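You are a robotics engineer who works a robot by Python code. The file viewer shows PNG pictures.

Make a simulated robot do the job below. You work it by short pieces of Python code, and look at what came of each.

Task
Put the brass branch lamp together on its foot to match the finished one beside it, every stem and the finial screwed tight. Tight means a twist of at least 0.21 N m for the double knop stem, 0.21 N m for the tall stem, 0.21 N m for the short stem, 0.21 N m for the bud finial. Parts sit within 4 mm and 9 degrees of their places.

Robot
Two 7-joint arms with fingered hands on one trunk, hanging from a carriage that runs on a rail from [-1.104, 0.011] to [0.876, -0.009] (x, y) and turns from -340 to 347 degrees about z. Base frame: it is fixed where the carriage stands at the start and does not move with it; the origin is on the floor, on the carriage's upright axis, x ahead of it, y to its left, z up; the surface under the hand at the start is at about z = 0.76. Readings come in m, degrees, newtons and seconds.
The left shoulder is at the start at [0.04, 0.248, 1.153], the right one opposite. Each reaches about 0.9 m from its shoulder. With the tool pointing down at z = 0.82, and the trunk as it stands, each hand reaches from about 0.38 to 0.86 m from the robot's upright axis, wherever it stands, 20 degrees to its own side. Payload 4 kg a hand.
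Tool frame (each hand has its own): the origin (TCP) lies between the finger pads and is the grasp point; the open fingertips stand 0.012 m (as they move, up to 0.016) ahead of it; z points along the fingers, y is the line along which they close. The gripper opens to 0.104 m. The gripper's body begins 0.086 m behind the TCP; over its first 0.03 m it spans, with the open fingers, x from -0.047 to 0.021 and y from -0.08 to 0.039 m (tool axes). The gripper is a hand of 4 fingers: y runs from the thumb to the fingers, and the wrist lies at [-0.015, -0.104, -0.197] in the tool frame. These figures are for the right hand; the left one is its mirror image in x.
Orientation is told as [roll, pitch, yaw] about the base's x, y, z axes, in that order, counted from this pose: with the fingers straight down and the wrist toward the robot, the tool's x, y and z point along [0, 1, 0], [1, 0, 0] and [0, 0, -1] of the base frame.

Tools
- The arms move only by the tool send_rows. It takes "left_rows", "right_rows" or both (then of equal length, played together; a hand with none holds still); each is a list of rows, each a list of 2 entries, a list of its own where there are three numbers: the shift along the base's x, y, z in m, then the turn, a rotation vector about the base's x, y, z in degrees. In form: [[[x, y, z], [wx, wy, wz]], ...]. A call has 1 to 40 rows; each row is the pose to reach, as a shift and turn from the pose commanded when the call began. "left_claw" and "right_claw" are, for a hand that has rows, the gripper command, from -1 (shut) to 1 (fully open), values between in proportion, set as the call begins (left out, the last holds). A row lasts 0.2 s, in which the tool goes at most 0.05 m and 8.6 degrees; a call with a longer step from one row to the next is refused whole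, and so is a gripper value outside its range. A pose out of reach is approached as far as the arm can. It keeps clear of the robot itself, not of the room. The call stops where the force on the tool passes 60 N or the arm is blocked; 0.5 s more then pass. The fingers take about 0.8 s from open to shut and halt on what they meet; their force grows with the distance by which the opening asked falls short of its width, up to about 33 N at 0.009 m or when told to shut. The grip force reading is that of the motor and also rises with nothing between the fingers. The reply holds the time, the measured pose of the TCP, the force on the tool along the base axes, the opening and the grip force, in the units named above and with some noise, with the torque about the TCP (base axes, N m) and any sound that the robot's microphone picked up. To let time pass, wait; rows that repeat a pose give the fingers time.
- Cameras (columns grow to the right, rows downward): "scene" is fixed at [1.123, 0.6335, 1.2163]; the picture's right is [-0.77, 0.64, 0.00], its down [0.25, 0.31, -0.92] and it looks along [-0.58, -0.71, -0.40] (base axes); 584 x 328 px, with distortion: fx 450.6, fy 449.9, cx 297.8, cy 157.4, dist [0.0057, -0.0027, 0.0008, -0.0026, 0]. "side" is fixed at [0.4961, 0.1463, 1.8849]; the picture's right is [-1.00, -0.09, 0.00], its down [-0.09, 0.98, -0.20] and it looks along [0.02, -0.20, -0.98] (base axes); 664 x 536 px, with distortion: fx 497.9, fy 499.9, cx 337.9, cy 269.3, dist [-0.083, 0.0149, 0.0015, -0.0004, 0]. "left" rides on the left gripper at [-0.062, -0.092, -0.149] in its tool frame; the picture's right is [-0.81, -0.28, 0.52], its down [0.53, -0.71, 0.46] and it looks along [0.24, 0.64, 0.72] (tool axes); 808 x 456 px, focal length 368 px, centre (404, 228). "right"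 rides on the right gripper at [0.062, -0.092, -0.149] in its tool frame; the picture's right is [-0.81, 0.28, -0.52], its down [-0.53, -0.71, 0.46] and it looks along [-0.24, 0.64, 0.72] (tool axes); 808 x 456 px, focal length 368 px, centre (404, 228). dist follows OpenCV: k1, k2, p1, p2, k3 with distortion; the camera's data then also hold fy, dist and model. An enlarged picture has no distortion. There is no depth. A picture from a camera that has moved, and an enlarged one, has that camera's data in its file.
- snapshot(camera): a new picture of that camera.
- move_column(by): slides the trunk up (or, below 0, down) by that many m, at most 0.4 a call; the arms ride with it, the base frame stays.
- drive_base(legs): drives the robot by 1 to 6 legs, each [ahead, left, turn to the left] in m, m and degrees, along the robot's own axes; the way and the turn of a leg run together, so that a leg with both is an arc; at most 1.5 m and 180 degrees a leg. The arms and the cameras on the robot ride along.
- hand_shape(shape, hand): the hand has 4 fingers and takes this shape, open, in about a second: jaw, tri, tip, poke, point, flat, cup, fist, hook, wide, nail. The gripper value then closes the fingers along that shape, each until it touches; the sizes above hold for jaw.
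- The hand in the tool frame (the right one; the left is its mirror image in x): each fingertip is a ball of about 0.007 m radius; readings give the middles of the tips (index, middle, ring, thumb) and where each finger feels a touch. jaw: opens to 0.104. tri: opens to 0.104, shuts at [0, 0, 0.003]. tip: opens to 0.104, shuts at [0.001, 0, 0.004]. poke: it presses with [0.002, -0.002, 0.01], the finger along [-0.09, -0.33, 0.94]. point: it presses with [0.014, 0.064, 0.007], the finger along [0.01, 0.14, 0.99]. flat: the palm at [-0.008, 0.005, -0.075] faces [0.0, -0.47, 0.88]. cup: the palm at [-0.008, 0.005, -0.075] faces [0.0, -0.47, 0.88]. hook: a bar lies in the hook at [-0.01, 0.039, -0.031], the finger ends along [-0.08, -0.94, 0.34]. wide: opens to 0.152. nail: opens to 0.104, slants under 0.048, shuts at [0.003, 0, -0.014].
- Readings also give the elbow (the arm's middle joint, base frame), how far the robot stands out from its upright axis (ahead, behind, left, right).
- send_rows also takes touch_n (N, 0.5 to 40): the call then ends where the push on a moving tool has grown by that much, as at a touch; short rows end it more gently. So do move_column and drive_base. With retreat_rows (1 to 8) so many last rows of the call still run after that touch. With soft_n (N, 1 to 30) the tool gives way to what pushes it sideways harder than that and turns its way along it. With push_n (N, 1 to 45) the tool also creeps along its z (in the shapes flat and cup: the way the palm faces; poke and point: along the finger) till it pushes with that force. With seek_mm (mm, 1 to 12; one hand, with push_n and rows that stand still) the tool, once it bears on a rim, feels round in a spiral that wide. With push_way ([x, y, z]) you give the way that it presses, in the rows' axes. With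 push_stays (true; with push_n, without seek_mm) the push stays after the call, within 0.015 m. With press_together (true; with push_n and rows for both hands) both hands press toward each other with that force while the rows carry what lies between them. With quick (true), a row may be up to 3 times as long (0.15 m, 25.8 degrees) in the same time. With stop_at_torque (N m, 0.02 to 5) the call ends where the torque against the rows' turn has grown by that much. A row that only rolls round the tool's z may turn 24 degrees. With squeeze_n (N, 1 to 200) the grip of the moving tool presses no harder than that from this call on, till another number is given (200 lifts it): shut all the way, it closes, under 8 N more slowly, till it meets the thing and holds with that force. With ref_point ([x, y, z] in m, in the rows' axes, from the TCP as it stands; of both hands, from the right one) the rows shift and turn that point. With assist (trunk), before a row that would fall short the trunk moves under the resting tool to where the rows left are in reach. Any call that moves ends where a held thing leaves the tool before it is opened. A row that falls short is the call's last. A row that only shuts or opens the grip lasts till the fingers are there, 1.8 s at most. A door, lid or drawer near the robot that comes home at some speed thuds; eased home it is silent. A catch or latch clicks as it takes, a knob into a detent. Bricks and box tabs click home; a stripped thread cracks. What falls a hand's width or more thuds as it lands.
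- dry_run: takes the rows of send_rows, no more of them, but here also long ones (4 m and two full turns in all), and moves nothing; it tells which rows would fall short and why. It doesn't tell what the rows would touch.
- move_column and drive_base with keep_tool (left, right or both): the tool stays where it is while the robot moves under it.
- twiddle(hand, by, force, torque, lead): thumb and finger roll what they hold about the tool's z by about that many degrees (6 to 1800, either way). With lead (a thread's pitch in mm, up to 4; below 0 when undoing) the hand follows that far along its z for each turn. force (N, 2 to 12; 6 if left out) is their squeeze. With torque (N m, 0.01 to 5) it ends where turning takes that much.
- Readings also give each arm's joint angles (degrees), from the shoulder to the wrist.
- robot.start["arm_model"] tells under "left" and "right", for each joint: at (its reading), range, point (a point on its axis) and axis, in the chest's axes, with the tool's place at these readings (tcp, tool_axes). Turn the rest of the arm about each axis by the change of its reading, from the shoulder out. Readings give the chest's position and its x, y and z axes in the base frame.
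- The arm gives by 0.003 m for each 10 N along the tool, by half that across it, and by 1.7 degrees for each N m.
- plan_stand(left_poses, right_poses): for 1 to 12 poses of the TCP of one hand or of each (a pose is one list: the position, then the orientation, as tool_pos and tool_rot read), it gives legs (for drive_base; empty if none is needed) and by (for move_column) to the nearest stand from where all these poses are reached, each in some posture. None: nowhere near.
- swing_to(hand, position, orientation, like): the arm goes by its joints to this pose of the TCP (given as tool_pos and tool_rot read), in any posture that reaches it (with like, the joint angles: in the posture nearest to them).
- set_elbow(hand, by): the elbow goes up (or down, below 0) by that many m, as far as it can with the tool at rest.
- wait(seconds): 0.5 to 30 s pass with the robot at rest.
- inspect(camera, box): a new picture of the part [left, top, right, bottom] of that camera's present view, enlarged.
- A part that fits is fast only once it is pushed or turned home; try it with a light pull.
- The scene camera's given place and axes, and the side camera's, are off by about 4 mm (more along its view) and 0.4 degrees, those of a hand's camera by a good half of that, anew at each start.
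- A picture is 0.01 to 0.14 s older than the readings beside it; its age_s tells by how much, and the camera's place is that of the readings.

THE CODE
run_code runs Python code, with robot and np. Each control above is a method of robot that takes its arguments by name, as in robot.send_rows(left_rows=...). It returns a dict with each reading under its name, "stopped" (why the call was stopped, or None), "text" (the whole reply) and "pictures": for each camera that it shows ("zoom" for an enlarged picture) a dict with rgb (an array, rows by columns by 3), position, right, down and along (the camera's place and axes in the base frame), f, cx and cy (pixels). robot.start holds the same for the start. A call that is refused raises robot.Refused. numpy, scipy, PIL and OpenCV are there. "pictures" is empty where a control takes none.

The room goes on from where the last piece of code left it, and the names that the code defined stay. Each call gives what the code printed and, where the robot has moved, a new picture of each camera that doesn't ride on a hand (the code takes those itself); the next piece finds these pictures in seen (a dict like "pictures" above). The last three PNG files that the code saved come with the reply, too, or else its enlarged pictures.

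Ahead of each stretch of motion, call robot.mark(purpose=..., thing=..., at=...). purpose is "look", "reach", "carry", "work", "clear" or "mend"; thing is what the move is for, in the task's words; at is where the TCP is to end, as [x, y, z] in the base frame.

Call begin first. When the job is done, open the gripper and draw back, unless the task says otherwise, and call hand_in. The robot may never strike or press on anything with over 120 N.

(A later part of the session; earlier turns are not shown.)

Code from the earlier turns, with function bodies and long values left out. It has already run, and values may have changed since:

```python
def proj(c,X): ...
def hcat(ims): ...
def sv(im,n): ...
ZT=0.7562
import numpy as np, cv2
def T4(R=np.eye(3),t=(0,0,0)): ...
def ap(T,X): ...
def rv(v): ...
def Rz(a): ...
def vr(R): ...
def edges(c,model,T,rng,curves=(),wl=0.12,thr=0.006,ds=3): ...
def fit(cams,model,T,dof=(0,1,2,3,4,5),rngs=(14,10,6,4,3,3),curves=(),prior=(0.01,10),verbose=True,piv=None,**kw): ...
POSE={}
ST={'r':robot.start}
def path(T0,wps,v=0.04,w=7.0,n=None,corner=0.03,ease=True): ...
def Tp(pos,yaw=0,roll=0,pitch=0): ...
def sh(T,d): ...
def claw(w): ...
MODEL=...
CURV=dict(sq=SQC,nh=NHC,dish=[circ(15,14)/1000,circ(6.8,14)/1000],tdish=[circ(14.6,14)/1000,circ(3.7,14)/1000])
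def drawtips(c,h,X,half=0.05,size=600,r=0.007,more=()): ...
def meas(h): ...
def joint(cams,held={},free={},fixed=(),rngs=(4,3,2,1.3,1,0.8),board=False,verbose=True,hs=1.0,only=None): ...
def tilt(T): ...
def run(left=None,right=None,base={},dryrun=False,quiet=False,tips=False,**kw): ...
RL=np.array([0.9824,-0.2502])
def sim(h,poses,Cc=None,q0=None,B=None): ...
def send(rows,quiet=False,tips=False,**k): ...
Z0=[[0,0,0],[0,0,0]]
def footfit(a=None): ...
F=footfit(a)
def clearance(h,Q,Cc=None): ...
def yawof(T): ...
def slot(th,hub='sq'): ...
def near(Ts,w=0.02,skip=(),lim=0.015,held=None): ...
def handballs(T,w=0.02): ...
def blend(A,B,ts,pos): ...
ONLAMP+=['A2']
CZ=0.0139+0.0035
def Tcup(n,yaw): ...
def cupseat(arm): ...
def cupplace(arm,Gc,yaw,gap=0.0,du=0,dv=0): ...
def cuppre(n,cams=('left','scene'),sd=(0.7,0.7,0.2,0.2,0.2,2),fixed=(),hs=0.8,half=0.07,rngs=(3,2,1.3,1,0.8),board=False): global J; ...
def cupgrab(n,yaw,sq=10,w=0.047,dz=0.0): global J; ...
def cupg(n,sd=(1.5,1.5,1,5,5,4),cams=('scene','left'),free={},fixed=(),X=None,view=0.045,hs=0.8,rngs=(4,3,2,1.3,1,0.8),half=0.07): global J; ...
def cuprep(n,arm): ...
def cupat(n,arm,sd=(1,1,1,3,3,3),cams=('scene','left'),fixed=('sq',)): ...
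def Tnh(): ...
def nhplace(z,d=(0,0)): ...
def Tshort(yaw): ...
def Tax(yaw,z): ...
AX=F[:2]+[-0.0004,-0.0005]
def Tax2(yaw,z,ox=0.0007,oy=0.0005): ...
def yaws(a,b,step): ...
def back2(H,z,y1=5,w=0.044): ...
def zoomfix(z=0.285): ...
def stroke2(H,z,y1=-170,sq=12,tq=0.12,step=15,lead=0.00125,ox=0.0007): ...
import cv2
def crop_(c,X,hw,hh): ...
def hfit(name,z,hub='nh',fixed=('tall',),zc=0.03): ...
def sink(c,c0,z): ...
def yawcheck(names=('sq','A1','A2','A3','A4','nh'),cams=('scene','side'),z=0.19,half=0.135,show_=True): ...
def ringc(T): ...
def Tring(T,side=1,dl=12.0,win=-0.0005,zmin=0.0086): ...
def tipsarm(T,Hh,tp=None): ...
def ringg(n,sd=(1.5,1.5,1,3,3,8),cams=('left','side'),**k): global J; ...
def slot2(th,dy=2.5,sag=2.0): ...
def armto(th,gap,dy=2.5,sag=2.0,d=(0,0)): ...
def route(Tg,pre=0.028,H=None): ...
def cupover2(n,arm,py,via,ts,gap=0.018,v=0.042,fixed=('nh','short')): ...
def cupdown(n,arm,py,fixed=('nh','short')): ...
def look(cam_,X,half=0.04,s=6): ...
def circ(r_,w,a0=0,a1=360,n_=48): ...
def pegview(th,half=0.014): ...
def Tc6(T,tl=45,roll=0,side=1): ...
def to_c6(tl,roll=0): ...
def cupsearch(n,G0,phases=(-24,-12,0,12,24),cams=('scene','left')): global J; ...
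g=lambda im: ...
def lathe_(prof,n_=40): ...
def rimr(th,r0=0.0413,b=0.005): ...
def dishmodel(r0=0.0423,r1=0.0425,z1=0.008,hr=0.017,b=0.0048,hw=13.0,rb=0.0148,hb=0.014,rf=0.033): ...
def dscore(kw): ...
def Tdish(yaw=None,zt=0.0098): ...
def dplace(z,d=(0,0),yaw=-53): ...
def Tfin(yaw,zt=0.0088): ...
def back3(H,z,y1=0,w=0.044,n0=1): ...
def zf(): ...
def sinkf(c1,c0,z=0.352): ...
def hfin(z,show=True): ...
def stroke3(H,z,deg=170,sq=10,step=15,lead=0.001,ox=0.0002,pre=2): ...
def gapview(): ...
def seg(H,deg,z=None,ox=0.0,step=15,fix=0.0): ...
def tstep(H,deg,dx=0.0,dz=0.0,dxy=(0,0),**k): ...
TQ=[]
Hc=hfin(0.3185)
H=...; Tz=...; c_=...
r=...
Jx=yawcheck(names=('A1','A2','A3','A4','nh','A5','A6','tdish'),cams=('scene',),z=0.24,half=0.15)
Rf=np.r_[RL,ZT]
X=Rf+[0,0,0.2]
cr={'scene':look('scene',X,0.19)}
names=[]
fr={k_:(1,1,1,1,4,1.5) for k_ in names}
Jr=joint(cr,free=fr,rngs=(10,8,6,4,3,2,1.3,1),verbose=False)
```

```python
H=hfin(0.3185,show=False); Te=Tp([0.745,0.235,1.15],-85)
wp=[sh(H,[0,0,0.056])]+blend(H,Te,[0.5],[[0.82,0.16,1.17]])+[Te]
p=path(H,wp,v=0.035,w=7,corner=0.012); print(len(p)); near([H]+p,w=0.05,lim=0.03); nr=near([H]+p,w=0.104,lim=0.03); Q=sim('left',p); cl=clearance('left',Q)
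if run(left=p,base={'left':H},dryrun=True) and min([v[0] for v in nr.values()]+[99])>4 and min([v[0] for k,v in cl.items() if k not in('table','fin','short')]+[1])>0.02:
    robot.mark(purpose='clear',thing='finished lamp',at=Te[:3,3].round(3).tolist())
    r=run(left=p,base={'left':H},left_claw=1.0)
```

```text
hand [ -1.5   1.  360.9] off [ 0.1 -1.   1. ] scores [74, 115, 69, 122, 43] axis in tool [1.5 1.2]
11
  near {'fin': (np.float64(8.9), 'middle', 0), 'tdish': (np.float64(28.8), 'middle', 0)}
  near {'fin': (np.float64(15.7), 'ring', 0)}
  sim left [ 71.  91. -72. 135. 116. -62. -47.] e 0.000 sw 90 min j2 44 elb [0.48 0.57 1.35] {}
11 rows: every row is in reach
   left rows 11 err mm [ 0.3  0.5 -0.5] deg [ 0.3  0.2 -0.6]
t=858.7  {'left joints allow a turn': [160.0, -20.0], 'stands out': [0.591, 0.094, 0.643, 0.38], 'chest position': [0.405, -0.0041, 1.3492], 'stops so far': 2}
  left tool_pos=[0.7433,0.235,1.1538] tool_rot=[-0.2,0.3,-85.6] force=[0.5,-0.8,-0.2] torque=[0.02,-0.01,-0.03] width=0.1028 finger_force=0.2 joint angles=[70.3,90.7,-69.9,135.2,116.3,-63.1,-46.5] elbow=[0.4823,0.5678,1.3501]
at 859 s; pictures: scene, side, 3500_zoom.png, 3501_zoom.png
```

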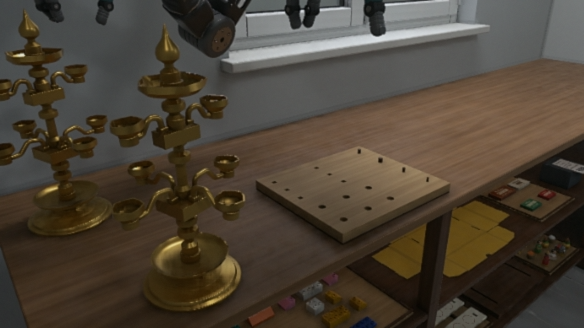

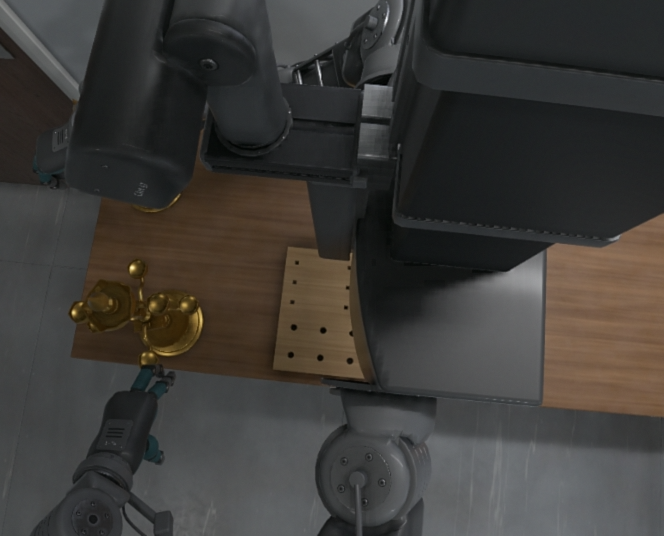

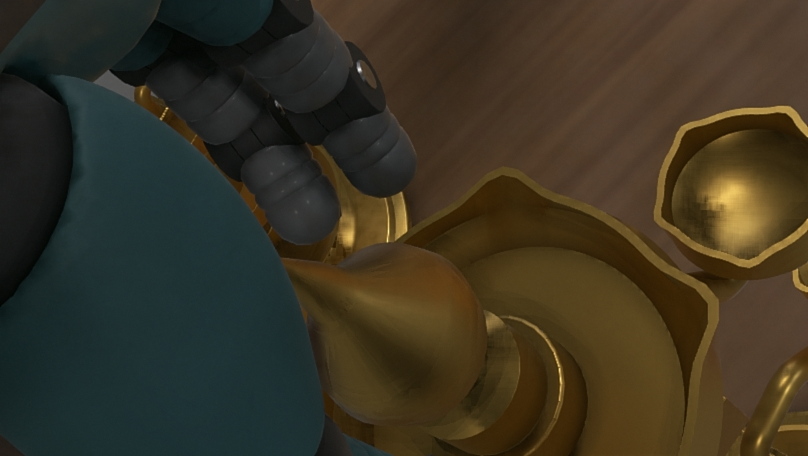

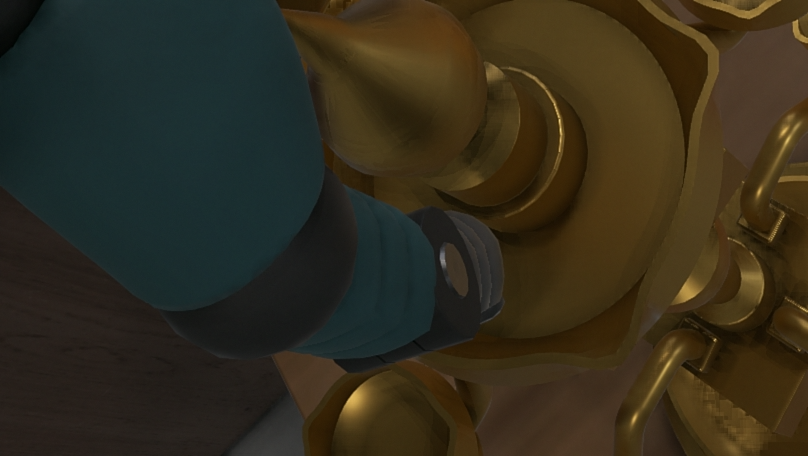

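```python
pairs=(('c1','A2'),('c4','A3'),('c5','A4'),('c2','A1'),('c3','A5'),('c6','A6'))
for c_,a_ in pairs: POSE[c_]=cupseat(a_)
X=F+[0,0,0.2]; cf={'scene':look('scene',X,0.21)}
fr={a_:(1,1,0.7,1.5,1.5,2) for _,a_ in pairs}; fr.update({c_:(0.7,0.7,1.5,2,2,6) for c_,_ in pairs}); fr.update(nh=(0.7,0.7,0.5,0.3,0.3,2),tdish=(0.7,0.7,0.7,0.7,0.7,2),fin=(0.7,0.7,1,0.5,0.5,0.1),short=(0.7,0.7,1,0.5,0.5,0.1),tall=(0.7,0.7,1,0.3,0.3,0.1),dk=(0.7,0.7,1,0.3,0.3,0.1))
Jf=joint(cf,free=fr,rngs=(6,4,3,2,1.3,1),verbose=False); P0=dict(POSE); POSE.update(Jf['P']); POSE['sq']=T4(Rz(16.4),F+[0,0,0.1294])
for c_,a_ in pairs:
    hub='nh' if a_ in('A5','A6') else 'sq'; E=np.linalg.inv(slot(yawof(POSE[a_]),hub))@POSE[a_]; Ec=np.linalg.inv(cupseat(a_))@POSE[c_]
    print(a_,'in slot mm',np.round(E[:3,3]*1000,1),'deg',np.round(vr(E[:3,:3]),1),'|',c_,'in ring mm',np.round(Ec[:3,3]*1000,1),'tilt',tilt(Ec),'spout %.1f'%((yawof(Ec)+36)%72-36))
for k_ in ('dk','tall','nh','short','tdish','fin'): print(k_,np.round((POSE[k_][:3,3]-F)*1000,1),tilt(POSE[k_]),round(yawof(POSE[k_]),1))
sv(hcat([drawtips(cf['scene'],None,X,0.21,size=1000,more=[]),drawtips(Jf['C']['scene'],None,X,0.21,size=1000,more=[(MODEL[k_],POSE[k_],CURV.get(k_,())) for k_ in fr])]),'a.png')
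s0=robot.start['pictures']['scene']['rgb']; s1=robot.snapshot(camera='scene')['pictures']['scene']['rgb']; sv(cv2.resize(np.hstack([s0,s1]),None,fx=1.6,fy=1.6,interpolation=cv2.INTER_CUBIC),'b.png')
```

```text
A2 in slot mm [1.2 0.6 0.9] deg [ 2.5  5.8 -0.8] | c1 in ring mm [-0.4 -0.2 -0.5] tilt [-1.3  1.6] spout -1.3
A3 in slot mm [ 0.3 -0.1  0.3] deg [ 0.1  5.2 -0.3] | c4 in ring mm [-0.7  0.7 -0.5] tilt [-2.9 -1.2] spout -0.1
A4 in slot mm [0.6 0.2 0.2] deg [0.2 5.  0.3] | c5 in ring mm [-0.5 -0.6 -0.6] tilt [-3.2  1. ] spout 10.9
A1 in slot mm [1.2 0.3 0.4] deg [1.8 5.  0.2] | c2 in ring mm [-0.4  0.3 -1.1] tilt [-1.4  3.3] spout 4.8
A5 in slot mm [ 0.8  0.1 -0.1] deg [ 0.7  5.  -0.1] | c3 in ring mm [-0.7  0.8 -0.1] tilt [-2.6 -0.5] spout 6.5
A6 in slot mm [ 1.   1.1 -0.4] deg [0.8 4.7 0.2] | c6 in ring mm [-0.8  0.5 -0.5] tilt [-0.5  1.6] spout 2.7
dk [ 0.3  0.4 53.1] [-0.2  0. ] 0.0
tall [ -0.1   0.2 149.1] [-0.1 -0. ] 0.0
nh [  0.4   0.5 234.3] [ 0.2 -0.2] 10.8
short [ -0.5  -0.4 254.2] [ 0.  -0.1] 0.0
tdish [ -1.    0.3 303.8] [-0.2 -0.6] 9.2
fin [ -0.5  -0.5 318.5] [0.2 0. ] -0.0
at 859 s; pictures: b.png
```

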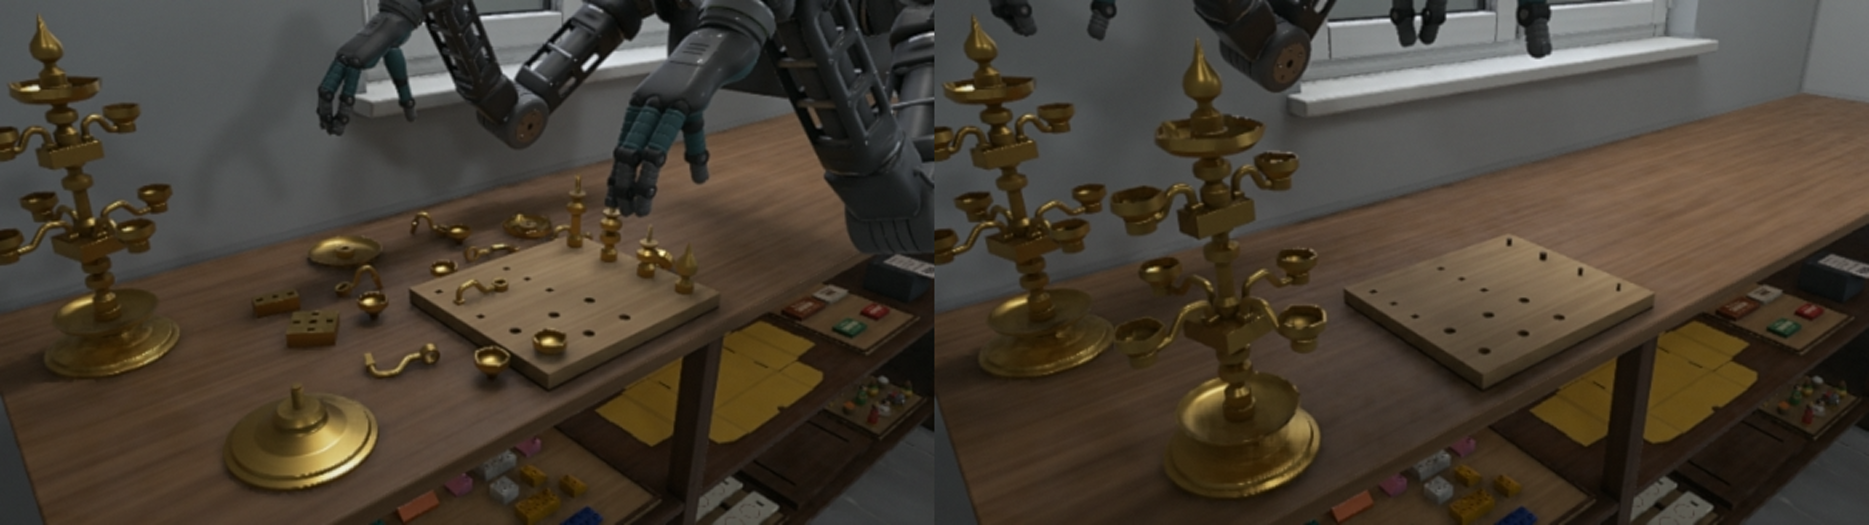

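```python
ims=[]; SP={}
for c_,a_ in pairs:
    O=ap(POSE[c_],[0,0,0.014]); out=[]
    for cm in ('side','scene','left'):
        try: cc=look(cm,O,0.035,s={'left':5}.get(cm,6))
        except Exception as e: continue
        best=None
        for y in (-12,0,12):
            T0=cupseat(a_)@T4(Rz(y))
            try: T=fit([cc],MODEL[c_],T0,curves=CURV[c_],rngs=(16,10,6,4,3) if cm!='scene' else (6,4,3),prior=(0.002,4),verbose=False)
            except Exception: continue
            X_,uv,N,w=edges(cc,MODEL[c_],T,3,curves=CURV[c_]); s_=np.sum(w*np.exp(-(np.sum((proj(cc,ap(T,X_))-uv)*N,1))**2))
            if best is None or s_>best[0]: best=(s_,T,len(w))
        if best is None: continue
        sp_=(yawof(np.linalg.inv(cupseat(a_))@best[1])+36)%72-36; out.append('%s %.1f (%d/%d)'%(cm,sp_,best[0],best[2])); SP[c_,cm]=(sp_,cc,best[1])
    print(c_,a_,out)
row=lambda cm:hcat([drawtips(SP[c_,cm][1],None,ap(SP[c_,cm][2],[0,0,0.014]),0.03,size=300,more=[(MODEL[c_],SP[c_,cm][2],CURV[c_])]) for c_,_ in pairs if (c_,cm) in SP])
sv(row('side'),'a.png'); sv(row('scene'),'b.png')
try: sv(row('left'),'c.png')
except Exception as e: print(e)
```

```text
c1 A2 ['side -1.0 (135/353)', 'scene -3.2 (181/405)', 'left 0.2 (62/401)']
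c4 A3 ['side -1.9 (112/409)', 'scene -4.5 (192/505)', 'left -12.0 (0/441)']
c5 A4 ['side 20.2 (96/399)', 'scene 11.7 (210/482)', 'left 28.4 (93/492)']
c2 A1 ['side -14.3 (139/378)', 'scene 4.5 (163/381)', 'left 9.6 (222/442)']
c3 A5 ['side 5.7 (127/435)', 'scene 4.5 (200/492)', 'left -12.0 (0/495)']
c6 A6 ['side -11.6 (145/424)', 'scene 4.2 (203/406)', 'left -20.9 (33/475)']
at 859 s; pictures: a.png, b.png, c.png
```

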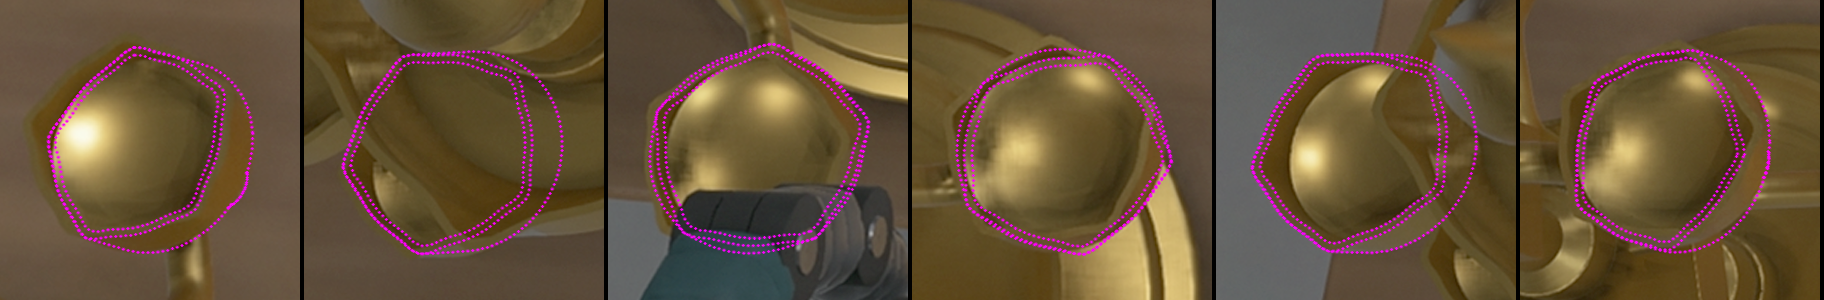

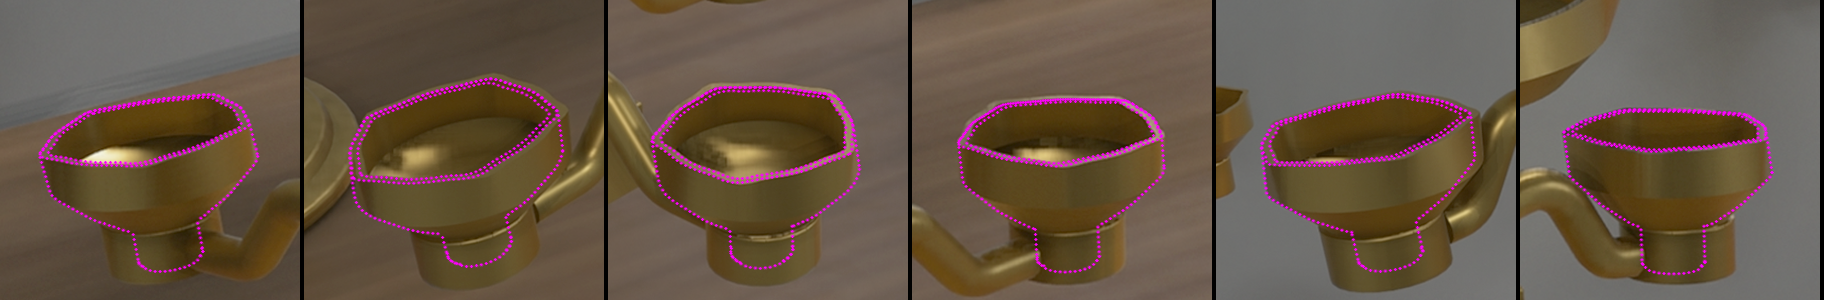

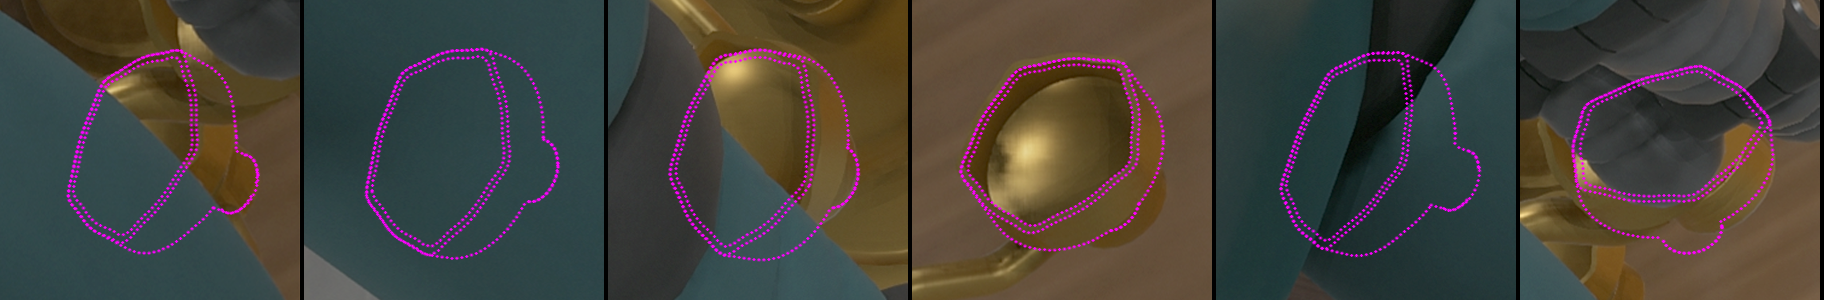

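```python
import inspect as _ins
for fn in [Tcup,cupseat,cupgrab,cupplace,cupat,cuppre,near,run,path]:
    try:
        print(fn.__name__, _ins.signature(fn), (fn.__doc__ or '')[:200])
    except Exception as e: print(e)
print(list(POSE.keys()))
from PIL import Image
s=robot.snapshot(camera='scene'); Image.fromarray(s['pictures']['scene']['rgb']).resize((1168,656),Image.LANCZOS).save('sc.png')
s=robot.snapshot(camera='side'); Image.fromarray(s['pictures']['side']['rgb']).resize((1328,1072),Image.LANCZOS).save('sd.png')
s=robot.snapshot(camera='left'); Image.fromarray(s['pictures']['left']['rgb']).save('lf.png')
print(s['text'][:1500])
```

```text
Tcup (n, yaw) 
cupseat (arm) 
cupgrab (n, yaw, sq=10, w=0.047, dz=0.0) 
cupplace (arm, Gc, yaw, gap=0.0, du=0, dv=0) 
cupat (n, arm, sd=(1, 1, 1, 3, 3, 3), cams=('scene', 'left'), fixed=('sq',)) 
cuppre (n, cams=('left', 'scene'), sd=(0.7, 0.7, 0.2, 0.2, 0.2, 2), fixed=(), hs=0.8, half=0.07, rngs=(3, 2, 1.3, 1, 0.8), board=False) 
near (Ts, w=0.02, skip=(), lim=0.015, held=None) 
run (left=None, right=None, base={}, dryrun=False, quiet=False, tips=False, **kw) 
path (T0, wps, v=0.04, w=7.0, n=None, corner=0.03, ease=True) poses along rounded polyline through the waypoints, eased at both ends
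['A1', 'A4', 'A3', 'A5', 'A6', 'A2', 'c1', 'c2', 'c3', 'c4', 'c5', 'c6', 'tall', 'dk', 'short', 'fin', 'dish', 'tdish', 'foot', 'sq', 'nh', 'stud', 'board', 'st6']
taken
at 859 s; pictures: sc.png, sd.png, lf.png
```

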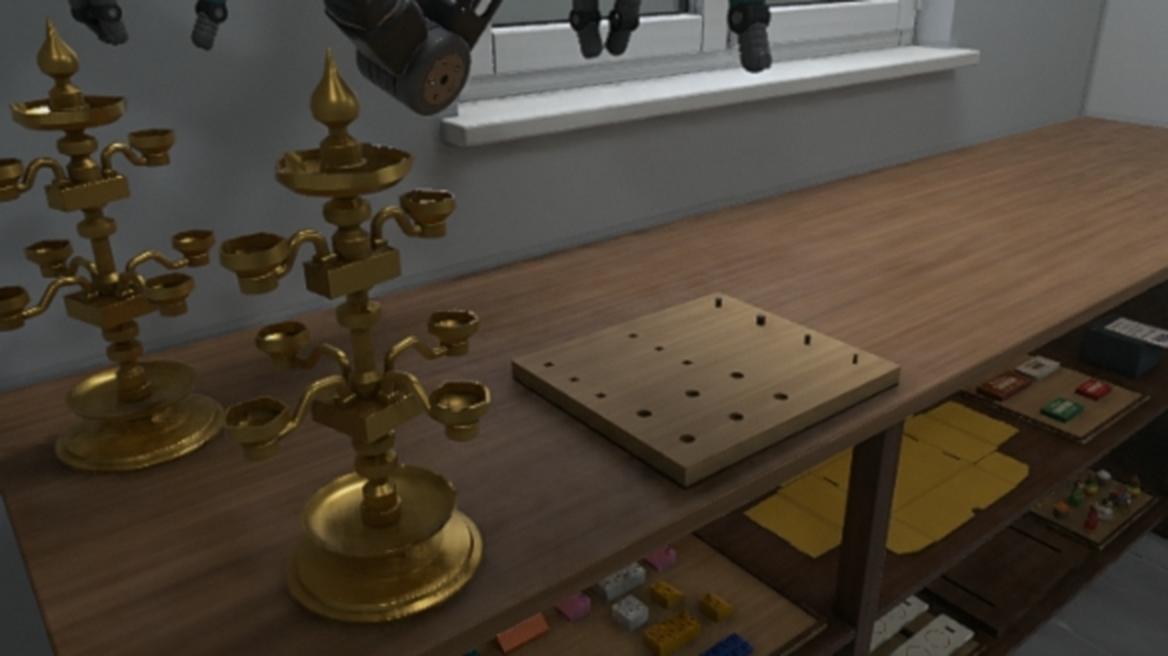

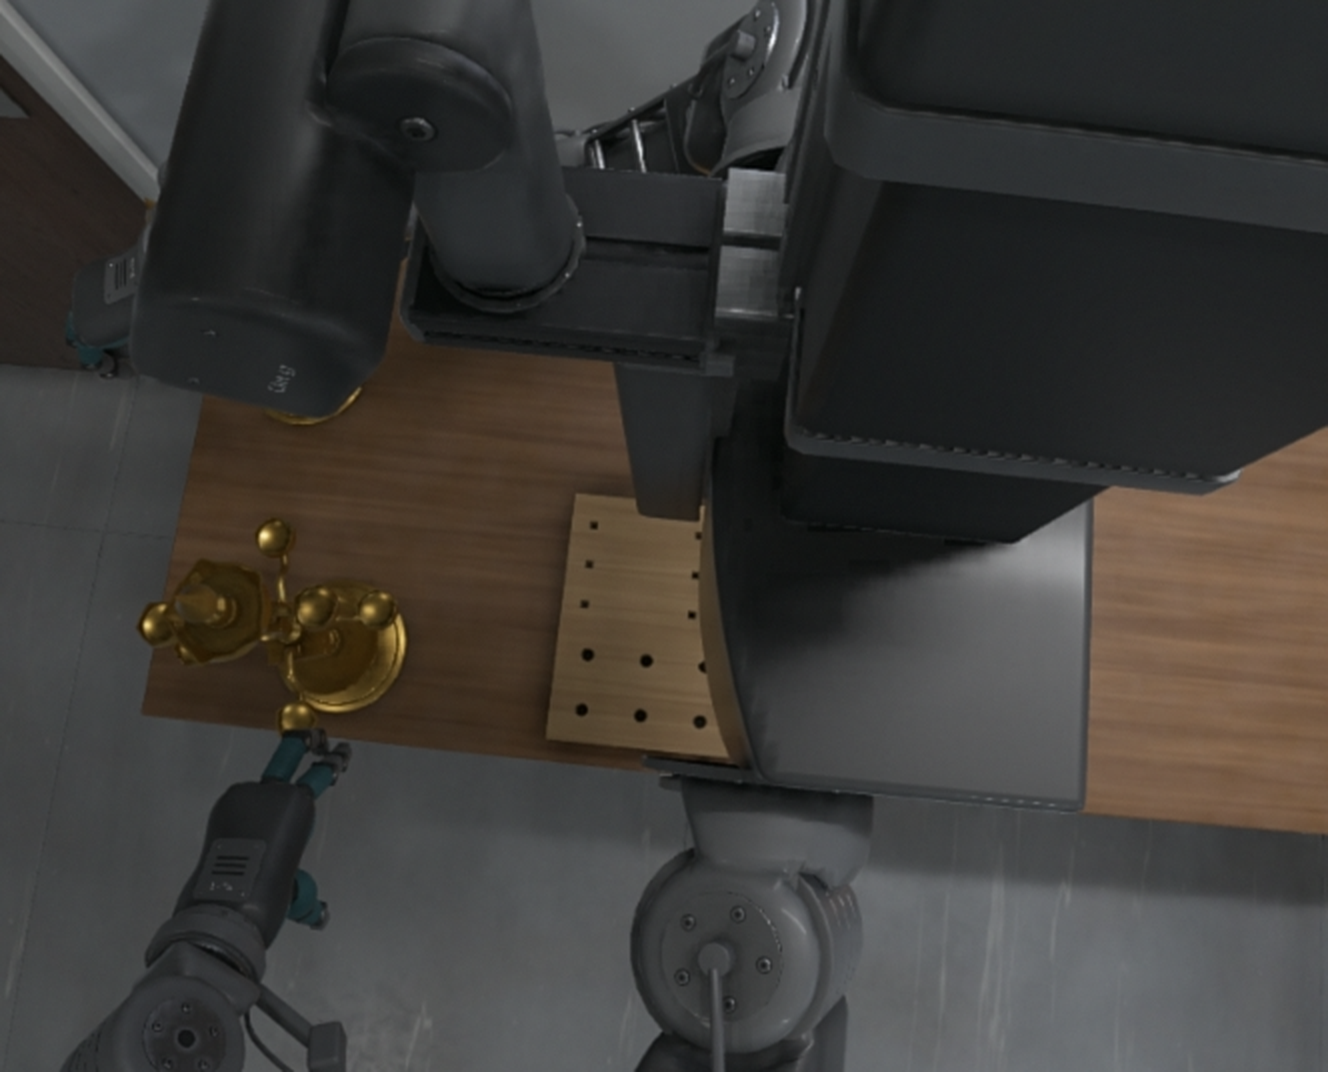

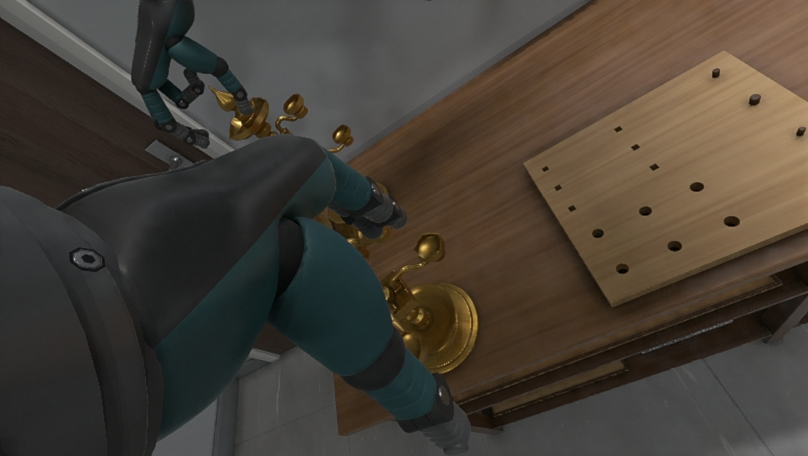

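```python
def zoomsave(camn,box,fn,scale=1):
    z=robot.inspect(camera=camn,box=box)['pictures']['zoom']
    im=Image.fromarray(z['rgb'])
    if scale!=1: im=im.resize((int(im.width*scale),int(im.height*scale)),Image.LANCZOS)
    im.save(fn); return z
z1=zoomsave('side',[60,245,220,385],'z1.png')
z2=zoomsave('scene',[100,140,260,240],'z2.png')
z3=zoomsave('scene',[0,50,130,175],'z3.png')
print(z1['rgb'].shape,z2['rgb'].shape,z3['rgb'].shape)
for k in ['c1','c2','c3','c4','c5','c6','A1','A2','A3','A4','A5','A6']:
    print(k, np.round(POSE[k],4) if not isinstance(POSE[k],dict) else POSE[k])
```

```text
(536, 664, 3) (327, 584, 3) (327, 584, 3)
c1 [[ 0.2472  0.9689  0.0073  0.9122]
 [-0.9656  0.247  -0.0808 -0.0103]
 [-0.0801  0.0129  0.9967  0.9117]
 [ 0.      0.      0.      1.    ]]
c2 [[-0.929   0.3664 -0.0526  0.799 ]
 [-0.3645 -0.9302 -0.0425  0.0516]
 [-0.0645 -0.0203  0.9977  0.9117]
 [ 0.      0.      0.      1.    ]]
c3 [[ 0.9543 -0.2955  0.045   0.9554]
 [ 0.2963  0.955  -0.0131  0.0924]
 [-0.0392  0.0258  0.9989  1.019 ]
 [ 0.      0.      0.      1.    ]]
c4 [[ 0.9608 -0.274   0.0433  0.974 ]
 [ 0.2747  0.9615 -0.0107  0.104 ]
 [-0.0387  0.0222  0.999   0.912 ]
 [ 0.      0.      0.      1.    ]]
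c5 [[-0.4621 -0.8865 -0.023   0.8613]
 [ 0.8862 -0.4626  0.0254  0.1657]
 [-0.0332 -0.0087  0.9994  0.912 ]
 [ 0.      0.      0.      1.    ]]
c6 [[-0.9691  0.2371 -0.0683  0.8196]
 [-0.2358 -0.9714 -0.0266  0.0641]
 [-0.0726 -0.0097  0.9973  1.0186]
 [ 0.      0.      0.      1.    ]]
A1 [[-0.9543  0.2845 -0.0919  0.8665]
 [-0.2862 -0.9582  0.0059  0.0717]
 [-0.0864  0.0319  0.9958  0.906 ]
 [ 0.      0.      0.      1.    ]]
A2 [[ 0.2698  0.9628 -0.013   0.8937]
 [-0.9575  0.2668 -0.1094  0.0577]
 [-0.1019  0.042   0.9939  0.9065]
 [ 0.      0.      0.      1.    ]]
A3 [[ 0.9568 -0.2773  0.087   0.9068]
 [ 0.2763  0.9608  0.0231  0.0839]
 [-0.0899  0.002   0.9959  0.9059]
 [ 0.      0.      0.      1.    ]]
A4 [[-0.2857 -0.9581 -0.0221  0.8809]
 [ 0.9543 -0.2866  0.0848  0.0981]
 [-0.0876  0.0031  0.9962  0.9058]
 [ 0.      0.      0.      1.    ]]
A5 [[ 0.9786 -0.1859  0.0883  0.9082]
 [ 0.1863  0.9825  0.0038  0.0827]
 [-0.0875  0.0127  0.9961  1.0104]
 [ 0.      0.      0.      1.    ]]
A6 [[-0.9783  0.1901 -0.0829  0.8667]
 [-0.1906 -0.9817 -0.0013  0.0736]
 [-0.0816  0.0145  0.9966  1.0101]
 [ 0.      0.      0.      1.    ]]
at 859 s; pictures: z1.png, z2.png, z3.png
```

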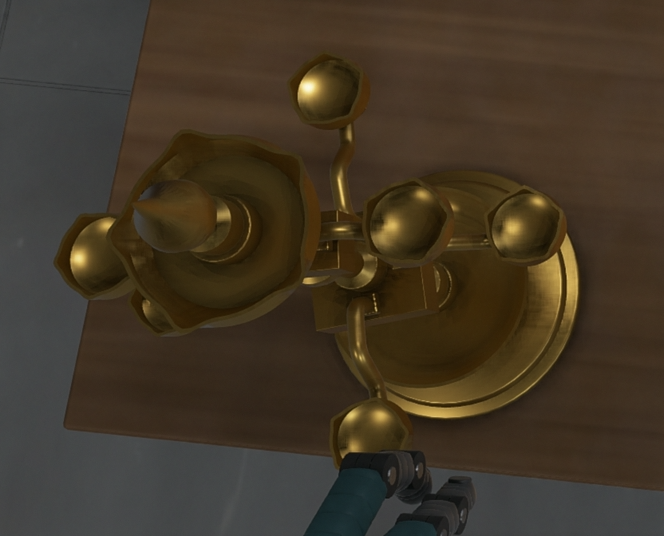

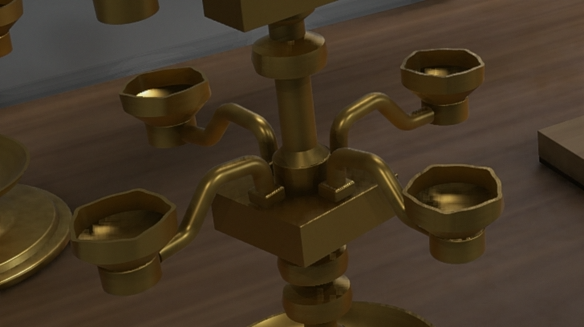

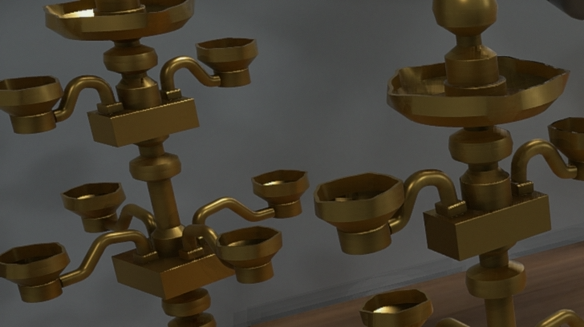

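```python
import dis
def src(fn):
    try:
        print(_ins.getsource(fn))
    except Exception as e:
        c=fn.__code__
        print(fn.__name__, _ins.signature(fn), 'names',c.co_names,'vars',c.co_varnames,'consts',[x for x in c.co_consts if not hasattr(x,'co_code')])
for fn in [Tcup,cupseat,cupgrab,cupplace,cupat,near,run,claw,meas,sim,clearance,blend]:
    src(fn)
print(CZ)
T=meas('left'); print(np.round(T,4))
```

```text
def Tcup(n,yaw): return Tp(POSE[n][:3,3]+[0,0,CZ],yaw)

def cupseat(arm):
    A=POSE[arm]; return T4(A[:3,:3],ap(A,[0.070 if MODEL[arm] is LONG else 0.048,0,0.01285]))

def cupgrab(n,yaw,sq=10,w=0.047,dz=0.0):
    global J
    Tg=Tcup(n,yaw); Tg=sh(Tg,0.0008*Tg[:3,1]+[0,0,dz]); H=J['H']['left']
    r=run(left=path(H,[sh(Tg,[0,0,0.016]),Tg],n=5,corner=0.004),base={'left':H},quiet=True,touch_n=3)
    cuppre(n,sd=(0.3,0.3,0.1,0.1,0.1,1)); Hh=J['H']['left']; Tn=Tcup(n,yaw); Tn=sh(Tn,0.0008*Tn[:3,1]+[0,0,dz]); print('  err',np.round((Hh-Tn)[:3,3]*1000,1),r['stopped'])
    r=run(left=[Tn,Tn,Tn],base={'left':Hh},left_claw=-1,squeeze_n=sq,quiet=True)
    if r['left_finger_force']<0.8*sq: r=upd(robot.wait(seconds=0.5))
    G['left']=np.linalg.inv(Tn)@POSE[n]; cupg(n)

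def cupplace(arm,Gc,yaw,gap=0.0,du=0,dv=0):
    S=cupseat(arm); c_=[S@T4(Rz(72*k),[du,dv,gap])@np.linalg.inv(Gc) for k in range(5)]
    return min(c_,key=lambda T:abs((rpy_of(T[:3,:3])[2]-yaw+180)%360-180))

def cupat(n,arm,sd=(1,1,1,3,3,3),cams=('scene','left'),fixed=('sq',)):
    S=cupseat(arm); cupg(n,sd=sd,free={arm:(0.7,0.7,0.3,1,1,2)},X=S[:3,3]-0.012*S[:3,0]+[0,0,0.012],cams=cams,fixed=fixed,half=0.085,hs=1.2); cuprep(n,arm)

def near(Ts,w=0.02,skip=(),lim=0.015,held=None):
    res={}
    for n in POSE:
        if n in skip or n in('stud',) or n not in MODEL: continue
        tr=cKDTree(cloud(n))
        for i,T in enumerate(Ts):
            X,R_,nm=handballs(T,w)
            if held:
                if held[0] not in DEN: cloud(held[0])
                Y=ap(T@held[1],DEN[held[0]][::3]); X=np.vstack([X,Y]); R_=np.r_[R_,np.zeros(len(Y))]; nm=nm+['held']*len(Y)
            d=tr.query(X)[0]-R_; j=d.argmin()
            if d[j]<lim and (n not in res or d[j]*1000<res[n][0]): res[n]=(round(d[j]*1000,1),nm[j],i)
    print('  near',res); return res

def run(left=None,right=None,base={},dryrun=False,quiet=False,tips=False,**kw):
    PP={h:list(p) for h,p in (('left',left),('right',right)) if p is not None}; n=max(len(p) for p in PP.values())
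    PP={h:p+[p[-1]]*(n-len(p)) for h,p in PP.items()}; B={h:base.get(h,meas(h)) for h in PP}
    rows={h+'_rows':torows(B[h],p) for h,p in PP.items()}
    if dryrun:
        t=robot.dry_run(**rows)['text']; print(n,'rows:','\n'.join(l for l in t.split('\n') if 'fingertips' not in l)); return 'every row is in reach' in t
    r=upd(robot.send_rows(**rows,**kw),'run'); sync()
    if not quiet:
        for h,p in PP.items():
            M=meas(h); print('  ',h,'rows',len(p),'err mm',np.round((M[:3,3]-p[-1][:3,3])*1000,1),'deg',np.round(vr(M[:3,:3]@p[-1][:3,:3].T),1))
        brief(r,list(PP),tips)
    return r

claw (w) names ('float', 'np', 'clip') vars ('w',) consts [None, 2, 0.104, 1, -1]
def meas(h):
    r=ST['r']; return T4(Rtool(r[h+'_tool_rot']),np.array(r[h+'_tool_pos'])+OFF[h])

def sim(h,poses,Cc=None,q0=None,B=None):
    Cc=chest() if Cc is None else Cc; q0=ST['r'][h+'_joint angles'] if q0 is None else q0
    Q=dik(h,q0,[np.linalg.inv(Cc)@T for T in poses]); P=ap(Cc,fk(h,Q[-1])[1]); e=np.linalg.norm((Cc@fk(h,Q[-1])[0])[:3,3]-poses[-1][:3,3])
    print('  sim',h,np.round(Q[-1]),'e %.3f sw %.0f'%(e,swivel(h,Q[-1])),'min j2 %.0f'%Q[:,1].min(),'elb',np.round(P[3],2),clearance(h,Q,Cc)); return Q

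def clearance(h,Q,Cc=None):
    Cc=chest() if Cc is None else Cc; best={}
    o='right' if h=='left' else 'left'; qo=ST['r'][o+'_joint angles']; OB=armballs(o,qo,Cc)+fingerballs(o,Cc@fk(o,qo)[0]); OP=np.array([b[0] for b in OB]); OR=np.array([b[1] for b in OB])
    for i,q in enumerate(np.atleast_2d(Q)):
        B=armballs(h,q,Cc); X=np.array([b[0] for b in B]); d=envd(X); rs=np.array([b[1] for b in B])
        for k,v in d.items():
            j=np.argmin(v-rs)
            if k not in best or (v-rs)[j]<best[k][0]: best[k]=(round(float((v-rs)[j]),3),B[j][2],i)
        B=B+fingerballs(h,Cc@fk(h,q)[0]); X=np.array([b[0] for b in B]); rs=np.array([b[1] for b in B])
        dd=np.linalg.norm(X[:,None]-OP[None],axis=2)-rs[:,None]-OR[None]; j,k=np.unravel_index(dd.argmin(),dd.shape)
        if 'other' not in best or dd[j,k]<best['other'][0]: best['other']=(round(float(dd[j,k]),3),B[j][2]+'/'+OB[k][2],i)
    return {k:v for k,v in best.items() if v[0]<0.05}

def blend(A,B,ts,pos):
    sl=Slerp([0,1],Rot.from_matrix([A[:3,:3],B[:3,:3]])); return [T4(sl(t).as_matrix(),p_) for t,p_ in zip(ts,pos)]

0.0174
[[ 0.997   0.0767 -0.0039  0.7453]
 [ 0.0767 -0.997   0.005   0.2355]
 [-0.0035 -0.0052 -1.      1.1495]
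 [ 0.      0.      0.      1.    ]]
at 859 s; pictures: none, as the robot has not moved
```

```python
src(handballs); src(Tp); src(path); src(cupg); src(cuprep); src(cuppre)
for yaw in range(-100,50,10):
    Tg=Tcup('c5',yaw)
    print(yaw,end=' ')
    near([Tg,sh(Tg,[0,0,0.02]),sh(Tg,[0,0,0.04])],w=0.054,skip=('c5',),lim=0.04)
print(ST['r']['text'][:2500])
```

```text
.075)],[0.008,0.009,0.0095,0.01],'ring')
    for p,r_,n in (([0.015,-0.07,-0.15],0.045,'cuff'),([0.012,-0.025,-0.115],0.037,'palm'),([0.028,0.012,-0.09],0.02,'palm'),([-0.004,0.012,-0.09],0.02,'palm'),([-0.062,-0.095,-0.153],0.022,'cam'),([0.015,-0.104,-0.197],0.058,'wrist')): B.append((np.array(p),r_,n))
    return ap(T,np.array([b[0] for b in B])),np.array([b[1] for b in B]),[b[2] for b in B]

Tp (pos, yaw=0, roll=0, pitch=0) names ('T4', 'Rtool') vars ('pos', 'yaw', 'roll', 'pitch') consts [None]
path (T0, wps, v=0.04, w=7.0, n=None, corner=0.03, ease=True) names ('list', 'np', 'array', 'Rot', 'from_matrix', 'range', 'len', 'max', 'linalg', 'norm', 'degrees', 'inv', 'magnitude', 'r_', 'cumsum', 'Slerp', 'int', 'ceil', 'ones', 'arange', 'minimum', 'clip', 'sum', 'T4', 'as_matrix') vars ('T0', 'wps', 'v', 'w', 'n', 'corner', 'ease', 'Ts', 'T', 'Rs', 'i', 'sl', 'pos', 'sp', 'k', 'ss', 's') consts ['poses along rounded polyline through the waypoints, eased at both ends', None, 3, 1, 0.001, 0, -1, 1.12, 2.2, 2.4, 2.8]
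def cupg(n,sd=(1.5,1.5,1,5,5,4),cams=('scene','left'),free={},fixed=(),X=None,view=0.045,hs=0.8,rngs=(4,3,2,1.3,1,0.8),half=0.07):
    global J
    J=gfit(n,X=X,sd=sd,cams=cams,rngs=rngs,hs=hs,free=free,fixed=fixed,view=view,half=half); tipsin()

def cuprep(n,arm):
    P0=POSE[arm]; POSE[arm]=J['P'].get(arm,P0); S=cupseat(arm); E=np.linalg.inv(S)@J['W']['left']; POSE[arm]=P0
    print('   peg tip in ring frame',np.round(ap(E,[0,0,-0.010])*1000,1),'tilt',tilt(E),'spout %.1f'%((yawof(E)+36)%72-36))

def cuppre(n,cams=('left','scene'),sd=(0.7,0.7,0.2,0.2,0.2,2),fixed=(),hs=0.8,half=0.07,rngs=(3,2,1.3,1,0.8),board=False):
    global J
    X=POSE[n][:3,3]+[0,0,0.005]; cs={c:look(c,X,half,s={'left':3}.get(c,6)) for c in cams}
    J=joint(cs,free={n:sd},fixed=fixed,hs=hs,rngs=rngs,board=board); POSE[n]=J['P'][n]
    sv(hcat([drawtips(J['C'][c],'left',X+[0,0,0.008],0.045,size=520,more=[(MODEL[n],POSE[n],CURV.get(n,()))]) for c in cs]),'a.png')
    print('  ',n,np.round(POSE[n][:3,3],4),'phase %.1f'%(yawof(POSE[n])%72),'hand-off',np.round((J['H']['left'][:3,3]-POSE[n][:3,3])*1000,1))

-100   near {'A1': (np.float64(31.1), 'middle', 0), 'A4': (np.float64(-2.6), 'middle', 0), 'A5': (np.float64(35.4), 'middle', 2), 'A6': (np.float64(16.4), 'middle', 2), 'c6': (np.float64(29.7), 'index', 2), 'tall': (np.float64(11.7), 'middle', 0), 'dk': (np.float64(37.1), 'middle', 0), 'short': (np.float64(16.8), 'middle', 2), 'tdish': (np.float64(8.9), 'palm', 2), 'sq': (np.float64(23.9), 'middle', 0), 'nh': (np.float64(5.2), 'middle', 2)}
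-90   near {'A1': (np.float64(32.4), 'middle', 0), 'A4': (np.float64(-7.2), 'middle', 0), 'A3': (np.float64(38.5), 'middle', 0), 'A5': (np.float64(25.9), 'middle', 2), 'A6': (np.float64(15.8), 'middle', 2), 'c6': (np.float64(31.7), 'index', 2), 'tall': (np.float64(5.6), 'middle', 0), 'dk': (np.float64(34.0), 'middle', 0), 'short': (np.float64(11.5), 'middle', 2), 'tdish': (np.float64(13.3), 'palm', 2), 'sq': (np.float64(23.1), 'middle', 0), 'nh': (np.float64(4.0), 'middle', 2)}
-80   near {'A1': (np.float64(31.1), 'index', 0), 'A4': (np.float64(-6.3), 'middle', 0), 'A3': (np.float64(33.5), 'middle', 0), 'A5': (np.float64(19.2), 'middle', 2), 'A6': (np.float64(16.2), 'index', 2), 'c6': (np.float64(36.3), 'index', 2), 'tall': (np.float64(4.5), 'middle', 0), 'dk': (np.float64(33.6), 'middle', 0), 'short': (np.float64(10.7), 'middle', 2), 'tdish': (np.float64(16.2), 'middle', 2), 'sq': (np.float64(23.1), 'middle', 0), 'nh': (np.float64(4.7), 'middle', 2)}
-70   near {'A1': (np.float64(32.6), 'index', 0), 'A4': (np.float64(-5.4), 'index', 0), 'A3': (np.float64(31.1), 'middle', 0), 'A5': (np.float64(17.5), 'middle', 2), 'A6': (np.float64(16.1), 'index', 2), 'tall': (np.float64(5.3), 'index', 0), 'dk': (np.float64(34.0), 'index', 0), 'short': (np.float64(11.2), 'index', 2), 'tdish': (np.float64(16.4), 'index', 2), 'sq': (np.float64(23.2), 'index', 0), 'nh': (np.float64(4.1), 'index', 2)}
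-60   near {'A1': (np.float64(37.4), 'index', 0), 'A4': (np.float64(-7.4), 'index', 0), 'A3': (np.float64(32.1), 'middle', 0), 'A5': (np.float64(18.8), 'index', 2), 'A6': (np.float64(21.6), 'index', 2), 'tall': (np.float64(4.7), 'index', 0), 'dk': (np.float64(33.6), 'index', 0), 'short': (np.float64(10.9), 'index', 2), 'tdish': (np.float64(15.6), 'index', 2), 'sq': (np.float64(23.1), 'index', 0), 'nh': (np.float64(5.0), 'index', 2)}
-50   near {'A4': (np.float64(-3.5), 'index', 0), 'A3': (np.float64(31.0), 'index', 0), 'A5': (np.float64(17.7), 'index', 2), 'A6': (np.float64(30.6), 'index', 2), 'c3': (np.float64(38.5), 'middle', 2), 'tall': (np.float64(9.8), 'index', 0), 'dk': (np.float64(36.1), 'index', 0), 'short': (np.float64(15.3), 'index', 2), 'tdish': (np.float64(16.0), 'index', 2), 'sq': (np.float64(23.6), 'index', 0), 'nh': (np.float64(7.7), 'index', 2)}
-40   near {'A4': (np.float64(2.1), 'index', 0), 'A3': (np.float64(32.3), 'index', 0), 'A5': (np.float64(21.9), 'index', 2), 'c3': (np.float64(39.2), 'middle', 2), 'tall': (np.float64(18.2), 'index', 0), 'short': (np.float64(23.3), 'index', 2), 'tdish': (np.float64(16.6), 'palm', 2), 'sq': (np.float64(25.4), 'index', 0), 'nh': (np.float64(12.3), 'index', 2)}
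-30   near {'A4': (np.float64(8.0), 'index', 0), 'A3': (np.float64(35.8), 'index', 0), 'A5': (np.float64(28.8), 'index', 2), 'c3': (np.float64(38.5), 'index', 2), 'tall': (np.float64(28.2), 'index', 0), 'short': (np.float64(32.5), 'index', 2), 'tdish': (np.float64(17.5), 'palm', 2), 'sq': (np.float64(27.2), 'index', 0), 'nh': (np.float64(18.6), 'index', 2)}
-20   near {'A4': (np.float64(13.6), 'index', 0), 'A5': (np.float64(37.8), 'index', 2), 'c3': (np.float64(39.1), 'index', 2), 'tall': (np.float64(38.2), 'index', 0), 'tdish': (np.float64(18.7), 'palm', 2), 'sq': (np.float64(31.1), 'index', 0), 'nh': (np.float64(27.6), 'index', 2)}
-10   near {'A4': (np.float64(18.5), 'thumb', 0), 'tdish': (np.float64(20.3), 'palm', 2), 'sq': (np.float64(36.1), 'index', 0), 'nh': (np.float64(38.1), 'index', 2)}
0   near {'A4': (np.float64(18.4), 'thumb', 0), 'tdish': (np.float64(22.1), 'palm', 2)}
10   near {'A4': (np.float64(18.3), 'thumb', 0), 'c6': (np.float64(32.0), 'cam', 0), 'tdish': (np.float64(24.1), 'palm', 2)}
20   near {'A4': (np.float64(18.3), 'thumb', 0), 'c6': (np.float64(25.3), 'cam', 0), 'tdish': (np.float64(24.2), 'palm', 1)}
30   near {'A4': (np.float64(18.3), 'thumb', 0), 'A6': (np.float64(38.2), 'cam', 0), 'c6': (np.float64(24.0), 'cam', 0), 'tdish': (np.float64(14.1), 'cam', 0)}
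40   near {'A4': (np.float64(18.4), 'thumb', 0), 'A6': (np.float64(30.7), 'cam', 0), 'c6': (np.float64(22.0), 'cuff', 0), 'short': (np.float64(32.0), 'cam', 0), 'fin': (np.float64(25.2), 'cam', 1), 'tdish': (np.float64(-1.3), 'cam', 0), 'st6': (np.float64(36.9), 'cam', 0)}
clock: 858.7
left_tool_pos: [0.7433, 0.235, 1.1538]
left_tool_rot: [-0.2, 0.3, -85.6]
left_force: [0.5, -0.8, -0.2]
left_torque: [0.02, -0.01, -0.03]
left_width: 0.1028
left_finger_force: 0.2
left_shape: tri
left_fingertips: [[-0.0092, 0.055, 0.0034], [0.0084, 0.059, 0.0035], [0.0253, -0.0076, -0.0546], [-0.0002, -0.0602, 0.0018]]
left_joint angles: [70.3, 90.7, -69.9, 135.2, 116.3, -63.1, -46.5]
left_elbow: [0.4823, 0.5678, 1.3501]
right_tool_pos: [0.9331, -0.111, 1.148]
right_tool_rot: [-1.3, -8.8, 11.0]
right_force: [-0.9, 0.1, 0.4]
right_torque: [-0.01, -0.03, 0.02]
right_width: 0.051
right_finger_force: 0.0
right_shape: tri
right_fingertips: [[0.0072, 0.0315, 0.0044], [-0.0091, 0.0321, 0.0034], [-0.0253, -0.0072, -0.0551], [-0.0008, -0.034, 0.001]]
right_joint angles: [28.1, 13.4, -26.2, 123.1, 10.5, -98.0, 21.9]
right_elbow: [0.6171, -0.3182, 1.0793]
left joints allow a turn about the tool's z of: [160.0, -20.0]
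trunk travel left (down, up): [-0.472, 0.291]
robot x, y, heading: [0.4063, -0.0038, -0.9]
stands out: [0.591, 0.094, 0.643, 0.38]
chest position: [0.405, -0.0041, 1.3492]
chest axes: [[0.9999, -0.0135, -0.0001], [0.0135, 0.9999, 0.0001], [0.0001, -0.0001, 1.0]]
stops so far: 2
at 859 s; pictures: none, as the robot has not moved
```

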